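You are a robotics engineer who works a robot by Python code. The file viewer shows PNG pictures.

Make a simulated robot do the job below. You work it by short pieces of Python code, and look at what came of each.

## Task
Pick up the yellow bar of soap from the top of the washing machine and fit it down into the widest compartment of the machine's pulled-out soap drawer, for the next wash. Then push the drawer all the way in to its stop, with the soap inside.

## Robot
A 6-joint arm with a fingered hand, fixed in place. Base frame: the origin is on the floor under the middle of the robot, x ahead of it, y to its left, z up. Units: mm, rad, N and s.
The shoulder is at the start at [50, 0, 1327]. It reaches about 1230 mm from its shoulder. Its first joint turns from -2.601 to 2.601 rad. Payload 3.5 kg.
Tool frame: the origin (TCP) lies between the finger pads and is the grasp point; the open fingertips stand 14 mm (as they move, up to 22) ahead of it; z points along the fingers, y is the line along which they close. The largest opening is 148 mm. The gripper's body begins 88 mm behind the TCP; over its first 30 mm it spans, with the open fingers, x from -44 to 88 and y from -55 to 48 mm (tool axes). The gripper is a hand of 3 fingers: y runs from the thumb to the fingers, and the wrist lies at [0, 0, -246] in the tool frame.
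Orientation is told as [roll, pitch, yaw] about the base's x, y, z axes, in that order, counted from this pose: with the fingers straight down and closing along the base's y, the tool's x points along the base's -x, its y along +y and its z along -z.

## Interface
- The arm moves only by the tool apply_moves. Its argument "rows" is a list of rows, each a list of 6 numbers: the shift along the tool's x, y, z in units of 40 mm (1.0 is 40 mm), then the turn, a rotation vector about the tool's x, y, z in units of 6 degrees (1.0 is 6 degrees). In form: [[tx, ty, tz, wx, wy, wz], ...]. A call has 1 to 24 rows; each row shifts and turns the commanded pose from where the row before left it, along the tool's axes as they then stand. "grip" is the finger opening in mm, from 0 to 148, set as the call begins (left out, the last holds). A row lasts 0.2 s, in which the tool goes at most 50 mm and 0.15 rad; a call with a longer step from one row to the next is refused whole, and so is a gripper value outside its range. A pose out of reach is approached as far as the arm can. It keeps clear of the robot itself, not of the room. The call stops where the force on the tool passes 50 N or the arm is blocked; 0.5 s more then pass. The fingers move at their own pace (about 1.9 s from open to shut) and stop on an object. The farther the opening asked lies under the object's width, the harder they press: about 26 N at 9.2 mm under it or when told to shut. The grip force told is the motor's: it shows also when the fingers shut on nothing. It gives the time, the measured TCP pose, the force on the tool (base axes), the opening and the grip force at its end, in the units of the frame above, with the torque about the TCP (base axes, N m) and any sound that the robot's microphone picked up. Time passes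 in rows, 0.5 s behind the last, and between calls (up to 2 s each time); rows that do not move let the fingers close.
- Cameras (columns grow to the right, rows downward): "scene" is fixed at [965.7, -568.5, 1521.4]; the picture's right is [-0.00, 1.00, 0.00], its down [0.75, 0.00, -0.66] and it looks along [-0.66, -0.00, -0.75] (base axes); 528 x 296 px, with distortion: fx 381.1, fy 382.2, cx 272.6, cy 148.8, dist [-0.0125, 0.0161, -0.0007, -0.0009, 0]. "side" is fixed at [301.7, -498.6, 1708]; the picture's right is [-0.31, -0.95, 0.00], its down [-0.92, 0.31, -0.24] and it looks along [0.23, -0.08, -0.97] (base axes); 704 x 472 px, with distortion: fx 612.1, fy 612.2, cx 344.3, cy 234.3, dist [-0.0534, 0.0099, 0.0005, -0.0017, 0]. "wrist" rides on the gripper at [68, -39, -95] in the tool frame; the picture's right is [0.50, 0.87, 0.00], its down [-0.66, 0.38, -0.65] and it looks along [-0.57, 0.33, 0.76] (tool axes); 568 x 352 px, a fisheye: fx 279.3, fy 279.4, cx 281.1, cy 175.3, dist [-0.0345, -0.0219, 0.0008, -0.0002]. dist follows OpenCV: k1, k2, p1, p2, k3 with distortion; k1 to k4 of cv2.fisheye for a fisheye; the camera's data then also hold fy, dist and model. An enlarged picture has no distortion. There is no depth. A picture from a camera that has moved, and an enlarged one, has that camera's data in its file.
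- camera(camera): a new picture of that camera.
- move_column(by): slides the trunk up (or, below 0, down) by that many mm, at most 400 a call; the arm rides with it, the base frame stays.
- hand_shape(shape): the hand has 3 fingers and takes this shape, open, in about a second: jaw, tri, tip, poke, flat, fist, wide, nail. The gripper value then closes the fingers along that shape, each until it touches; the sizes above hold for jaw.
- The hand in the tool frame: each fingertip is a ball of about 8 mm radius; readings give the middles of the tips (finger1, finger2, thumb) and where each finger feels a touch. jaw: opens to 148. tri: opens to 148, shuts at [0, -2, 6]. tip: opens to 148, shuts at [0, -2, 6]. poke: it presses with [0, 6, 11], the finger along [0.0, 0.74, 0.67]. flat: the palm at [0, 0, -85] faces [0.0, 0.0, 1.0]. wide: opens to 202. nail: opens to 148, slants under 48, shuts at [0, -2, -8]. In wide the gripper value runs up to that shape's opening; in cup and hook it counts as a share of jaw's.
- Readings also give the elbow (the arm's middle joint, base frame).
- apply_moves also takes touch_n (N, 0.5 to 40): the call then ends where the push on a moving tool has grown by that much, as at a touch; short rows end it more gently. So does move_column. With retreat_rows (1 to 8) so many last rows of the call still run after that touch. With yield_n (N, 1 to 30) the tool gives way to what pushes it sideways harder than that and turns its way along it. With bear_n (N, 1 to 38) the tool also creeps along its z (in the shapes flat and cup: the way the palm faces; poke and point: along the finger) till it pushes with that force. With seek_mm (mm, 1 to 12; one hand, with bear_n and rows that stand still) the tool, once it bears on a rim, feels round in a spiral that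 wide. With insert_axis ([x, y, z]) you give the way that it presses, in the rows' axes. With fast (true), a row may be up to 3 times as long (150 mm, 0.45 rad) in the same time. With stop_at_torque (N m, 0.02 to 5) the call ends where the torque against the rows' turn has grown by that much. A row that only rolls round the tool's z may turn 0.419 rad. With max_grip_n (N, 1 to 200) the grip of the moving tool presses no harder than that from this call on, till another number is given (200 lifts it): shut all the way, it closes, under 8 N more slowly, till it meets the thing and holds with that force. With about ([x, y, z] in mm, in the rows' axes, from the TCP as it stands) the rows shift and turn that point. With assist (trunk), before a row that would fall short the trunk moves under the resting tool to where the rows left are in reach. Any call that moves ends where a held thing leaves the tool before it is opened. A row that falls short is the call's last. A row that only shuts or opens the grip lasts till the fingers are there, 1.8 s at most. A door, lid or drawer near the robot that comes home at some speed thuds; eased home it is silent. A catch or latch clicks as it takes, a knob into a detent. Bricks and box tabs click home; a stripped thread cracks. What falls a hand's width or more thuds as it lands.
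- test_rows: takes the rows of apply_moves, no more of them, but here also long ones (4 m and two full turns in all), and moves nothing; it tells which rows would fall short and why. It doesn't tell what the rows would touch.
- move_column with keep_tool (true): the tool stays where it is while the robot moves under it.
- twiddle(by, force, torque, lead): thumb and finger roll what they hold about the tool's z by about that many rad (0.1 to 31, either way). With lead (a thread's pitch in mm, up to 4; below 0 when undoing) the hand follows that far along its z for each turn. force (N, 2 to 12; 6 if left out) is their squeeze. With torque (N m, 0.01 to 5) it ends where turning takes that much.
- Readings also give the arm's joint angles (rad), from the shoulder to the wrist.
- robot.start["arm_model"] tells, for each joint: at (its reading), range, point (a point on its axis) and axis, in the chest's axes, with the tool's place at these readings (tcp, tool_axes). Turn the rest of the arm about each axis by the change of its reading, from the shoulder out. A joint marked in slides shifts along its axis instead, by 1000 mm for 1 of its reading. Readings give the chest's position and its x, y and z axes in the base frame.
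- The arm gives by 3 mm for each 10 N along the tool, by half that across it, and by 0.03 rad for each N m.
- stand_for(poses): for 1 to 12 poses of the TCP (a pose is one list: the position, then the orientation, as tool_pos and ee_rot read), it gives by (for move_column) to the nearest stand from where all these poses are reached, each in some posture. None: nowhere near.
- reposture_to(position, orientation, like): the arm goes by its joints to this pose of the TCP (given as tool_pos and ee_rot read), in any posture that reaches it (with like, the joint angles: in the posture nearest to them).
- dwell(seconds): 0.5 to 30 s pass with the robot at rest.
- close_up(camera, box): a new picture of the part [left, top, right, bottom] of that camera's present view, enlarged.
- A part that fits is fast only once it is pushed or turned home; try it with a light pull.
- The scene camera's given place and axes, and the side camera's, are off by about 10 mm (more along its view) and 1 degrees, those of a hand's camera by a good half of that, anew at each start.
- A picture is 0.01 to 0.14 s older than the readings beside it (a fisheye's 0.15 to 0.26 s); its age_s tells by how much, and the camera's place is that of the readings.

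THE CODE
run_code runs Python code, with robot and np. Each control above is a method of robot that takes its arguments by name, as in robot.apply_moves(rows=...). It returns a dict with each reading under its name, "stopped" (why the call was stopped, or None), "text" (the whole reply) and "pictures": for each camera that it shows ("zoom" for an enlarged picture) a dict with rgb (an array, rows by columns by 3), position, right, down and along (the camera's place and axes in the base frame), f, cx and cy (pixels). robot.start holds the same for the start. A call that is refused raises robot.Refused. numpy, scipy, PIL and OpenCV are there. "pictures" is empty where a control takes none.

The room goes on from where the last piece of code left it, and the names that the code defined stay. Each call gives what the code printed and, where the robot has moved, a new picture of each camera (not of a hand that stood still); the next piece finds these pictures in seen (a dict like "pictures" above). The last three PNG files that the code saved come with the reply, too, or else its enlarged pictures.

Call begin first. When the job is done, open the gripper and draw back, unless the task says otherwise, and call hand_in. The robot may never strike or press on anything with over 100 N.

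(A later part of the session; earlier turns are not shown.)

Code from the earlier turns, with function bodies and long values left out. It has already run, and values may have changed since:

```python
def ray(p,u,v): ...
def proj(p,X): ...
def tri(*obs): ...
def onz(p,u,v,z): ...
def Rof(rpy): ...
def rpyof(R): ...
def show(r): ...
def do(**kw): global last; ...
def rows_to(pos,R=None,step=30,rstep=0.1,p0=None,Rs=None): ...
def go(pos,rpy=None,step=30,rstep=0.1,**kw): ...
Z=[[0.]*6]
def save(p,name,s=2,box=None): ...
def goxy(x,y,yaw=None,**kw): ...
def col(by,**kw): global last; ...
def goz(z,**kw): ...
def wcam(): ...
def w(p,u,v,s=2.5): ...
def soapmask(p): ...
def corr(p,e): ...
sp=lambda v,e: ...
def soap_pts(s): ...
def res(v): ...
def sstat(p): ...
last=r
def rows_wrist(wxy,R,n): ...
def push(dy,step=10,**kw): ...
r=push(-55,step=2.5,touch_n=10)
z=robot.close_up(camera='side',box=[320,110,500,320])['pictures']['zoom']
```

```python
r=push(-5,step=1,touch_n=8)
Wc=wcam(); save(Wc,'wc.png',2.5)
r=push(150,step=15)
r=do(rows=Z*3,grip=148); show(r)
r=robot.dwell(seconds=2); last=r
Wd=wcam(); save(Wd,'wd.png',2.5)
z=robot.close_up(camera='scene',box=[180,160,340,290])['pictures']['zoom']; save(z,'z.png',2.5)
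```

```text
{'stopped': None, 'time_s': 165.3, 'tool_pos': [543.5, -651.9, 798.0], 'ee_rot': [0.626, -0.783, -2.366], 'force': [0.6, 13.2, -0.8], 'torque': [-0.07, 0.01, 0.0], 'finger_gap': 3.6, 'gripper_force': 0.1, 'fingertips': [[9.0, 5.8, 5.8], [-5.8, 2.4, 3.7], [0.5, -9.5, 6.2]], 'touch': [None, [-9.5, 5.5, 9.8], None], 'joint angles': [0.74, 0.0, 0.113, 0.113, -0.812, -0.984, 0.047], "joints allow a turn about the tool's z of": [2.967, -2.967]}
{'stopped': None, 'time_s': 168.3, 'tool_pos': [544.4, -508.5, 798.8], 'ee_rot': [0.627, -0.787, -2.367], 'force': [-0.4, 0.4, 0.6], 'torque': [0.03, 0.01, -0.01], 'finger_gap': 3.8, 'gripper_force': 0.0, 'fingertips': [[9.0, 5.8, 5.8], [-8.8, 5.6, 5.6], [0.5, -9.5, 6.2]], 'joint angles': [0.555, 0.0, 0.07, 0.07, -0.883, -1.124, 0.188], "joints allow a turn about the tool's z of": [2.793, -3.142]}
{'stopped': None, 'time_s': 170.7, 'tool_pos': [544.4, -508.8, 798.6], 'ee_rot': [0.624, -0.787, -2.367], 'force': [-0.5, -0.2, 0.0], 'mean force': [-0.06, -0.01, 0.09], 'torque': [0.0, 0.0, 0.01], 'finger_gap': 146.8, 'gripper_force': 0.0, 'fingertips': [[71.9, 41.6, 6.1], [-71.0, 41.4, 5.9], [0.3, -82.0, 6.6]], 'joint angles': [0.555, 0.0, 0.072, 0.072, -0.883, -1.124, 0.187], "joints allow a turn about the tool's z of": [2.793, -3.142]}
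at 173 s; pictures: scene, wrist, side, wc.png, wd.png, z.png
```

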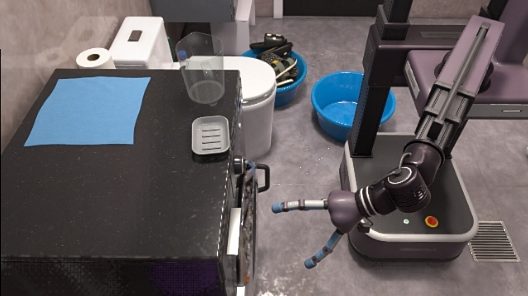

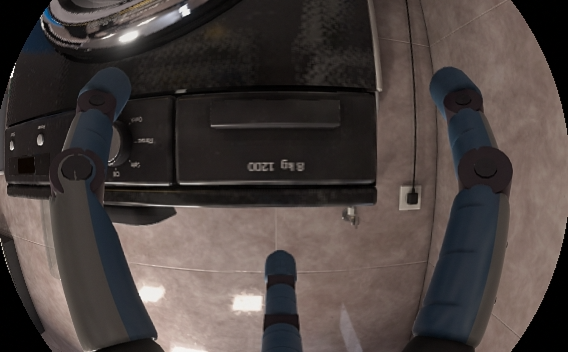

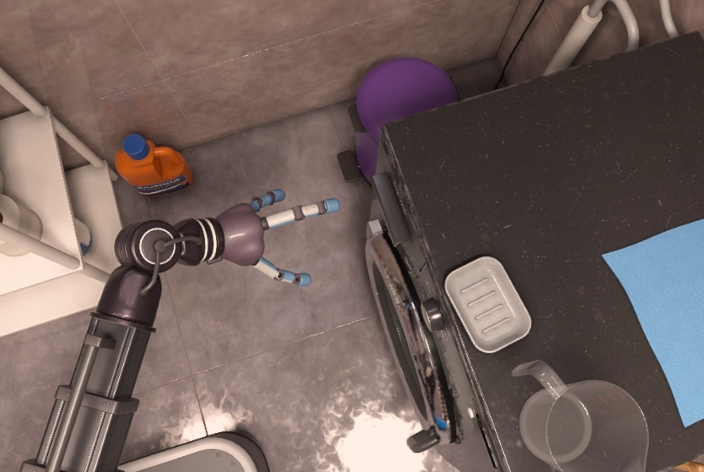

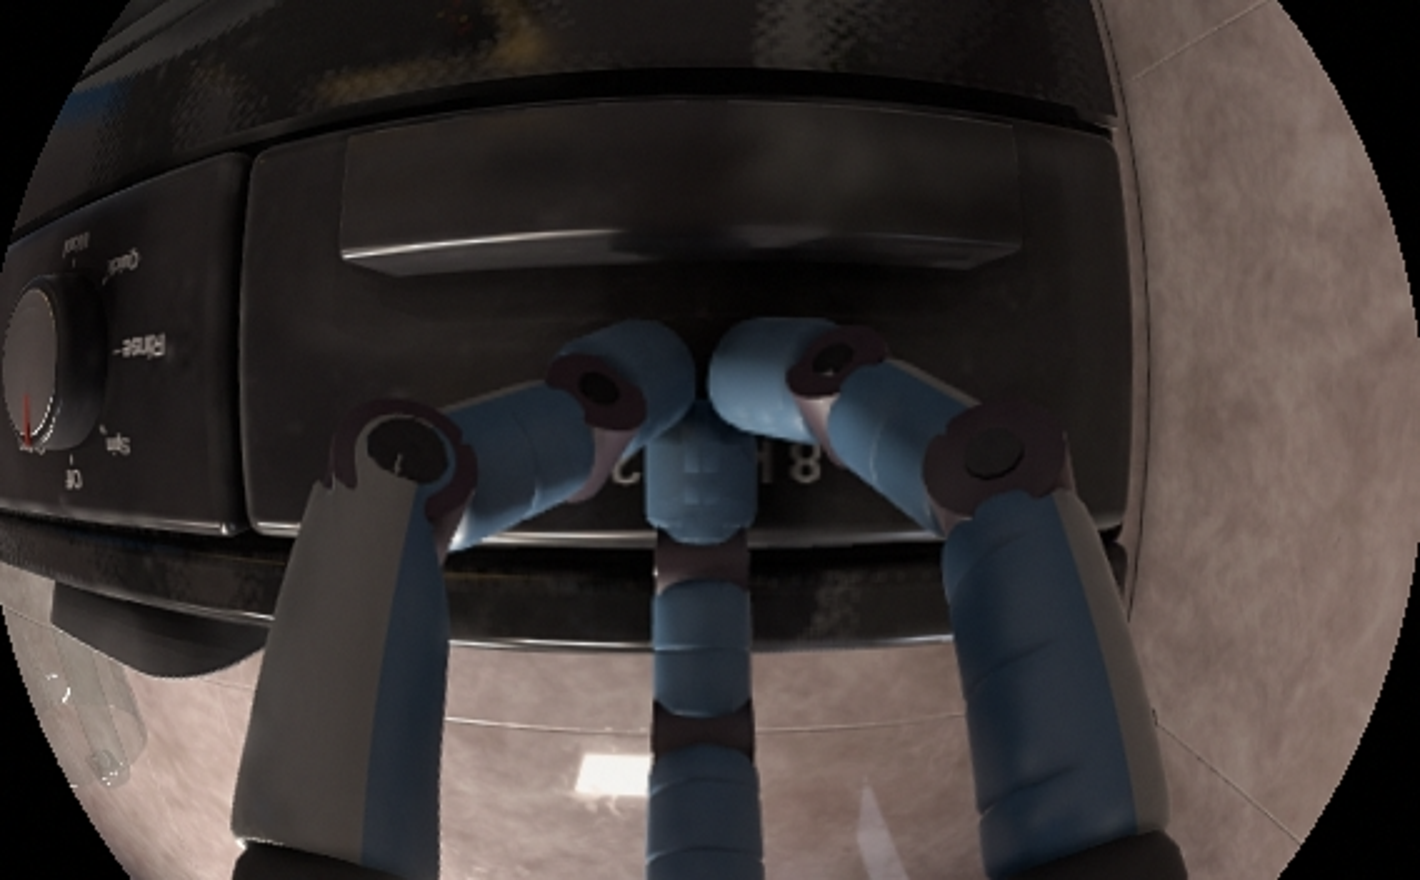

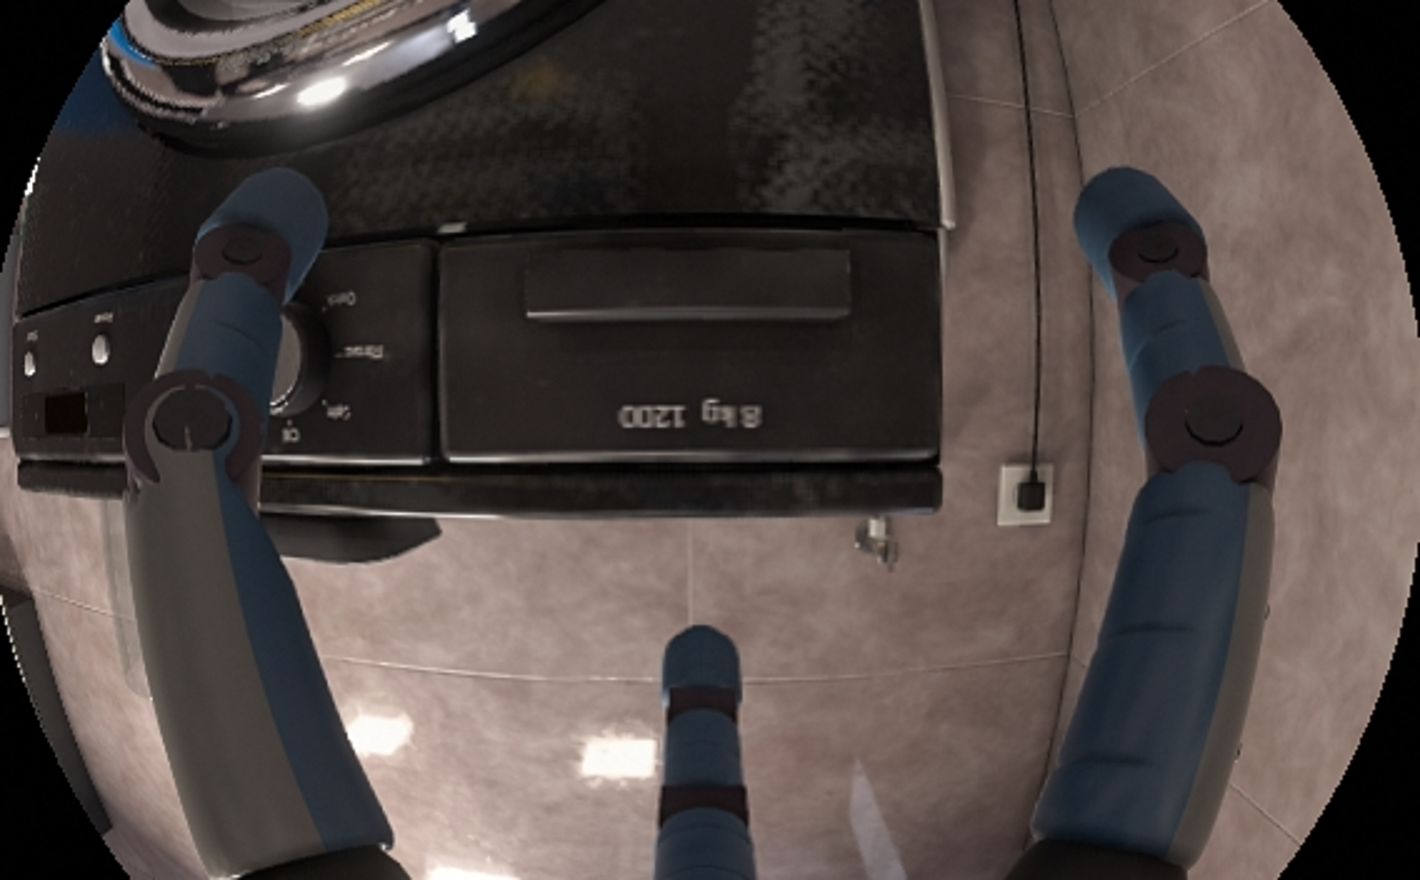

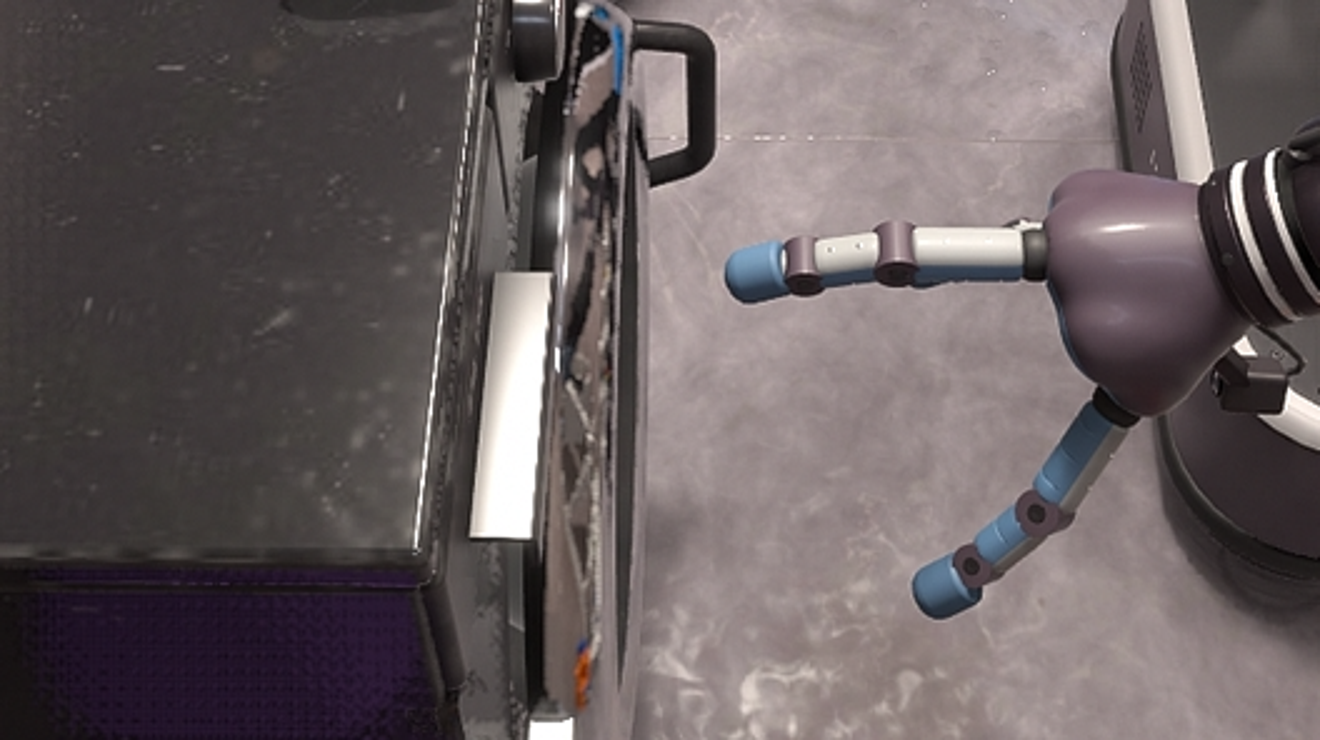

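```python
r=push(70,step=15); r=col(100)
```

```text
{'stopped': None, 'time_s': 174.7, 'tool_pos': [544.6, -437.7, 799.3], 'ee_rot': [0.625, -0.787, -2.366], 'force': [1.0, 0.3, 0.1], 'torque': [0.02, -0.03, 0.03], 'finger_gap': 146.8, 'gripper_force': 0.1, 'fingertips': [[71.9, 41.6, 6.1], [-71.0, 41.4, 5.9], [0.3, -82.0, 6.6]], 'joint angles': [0.445, 0.0, 0.054, 0.054, -0.913, -1.21, 0.262], "joints allow a turn about the tool's z of": [2.618, -3.142]}
{'stopped': None, 'time_s': 176.4, 'tool_pos': [543.9, -437.0, 897.9], 'ee_rot': [0.624, -0.788, -2.366], 'force': [0.6, 1.1, 0.5], 'torque': [0.0, 0.0, 0.02], 'finger_gap': 146.8, 'gripper_force': 0.1, 'fingertips': [[71.9, 41.6, 6.1], [-71.0, 41.4, 5.9], [0.3, -82.0, 6.6]], 'joint angles': [0.445, 0.0, 0.054, 0.054, -0.913, -1.21, 0.262]}
at 176 s; pictures: scene, wrist, side
```

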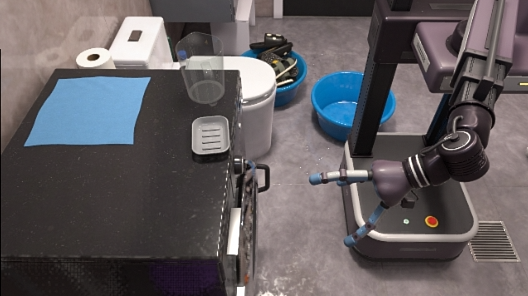

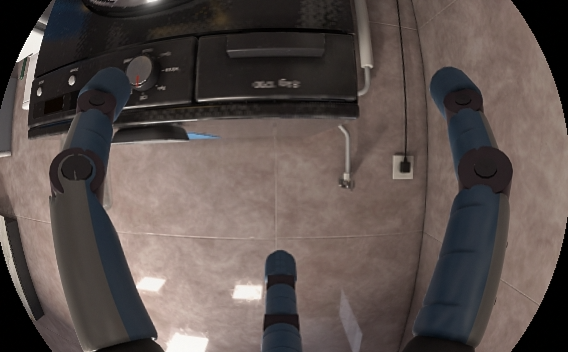

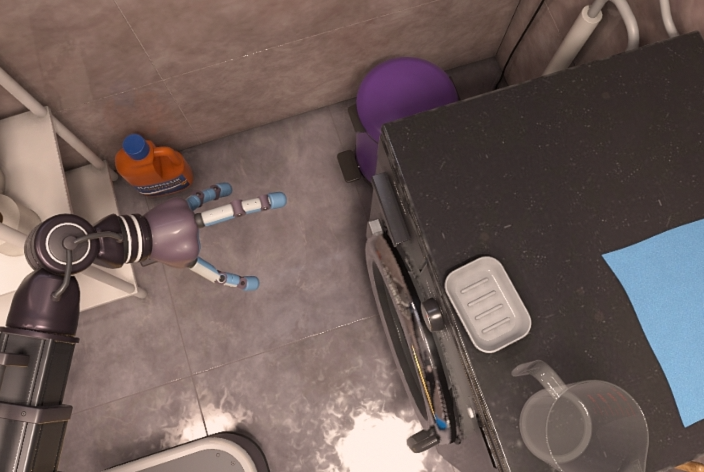

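Request:
hand_in()

```text
Handed in.
```

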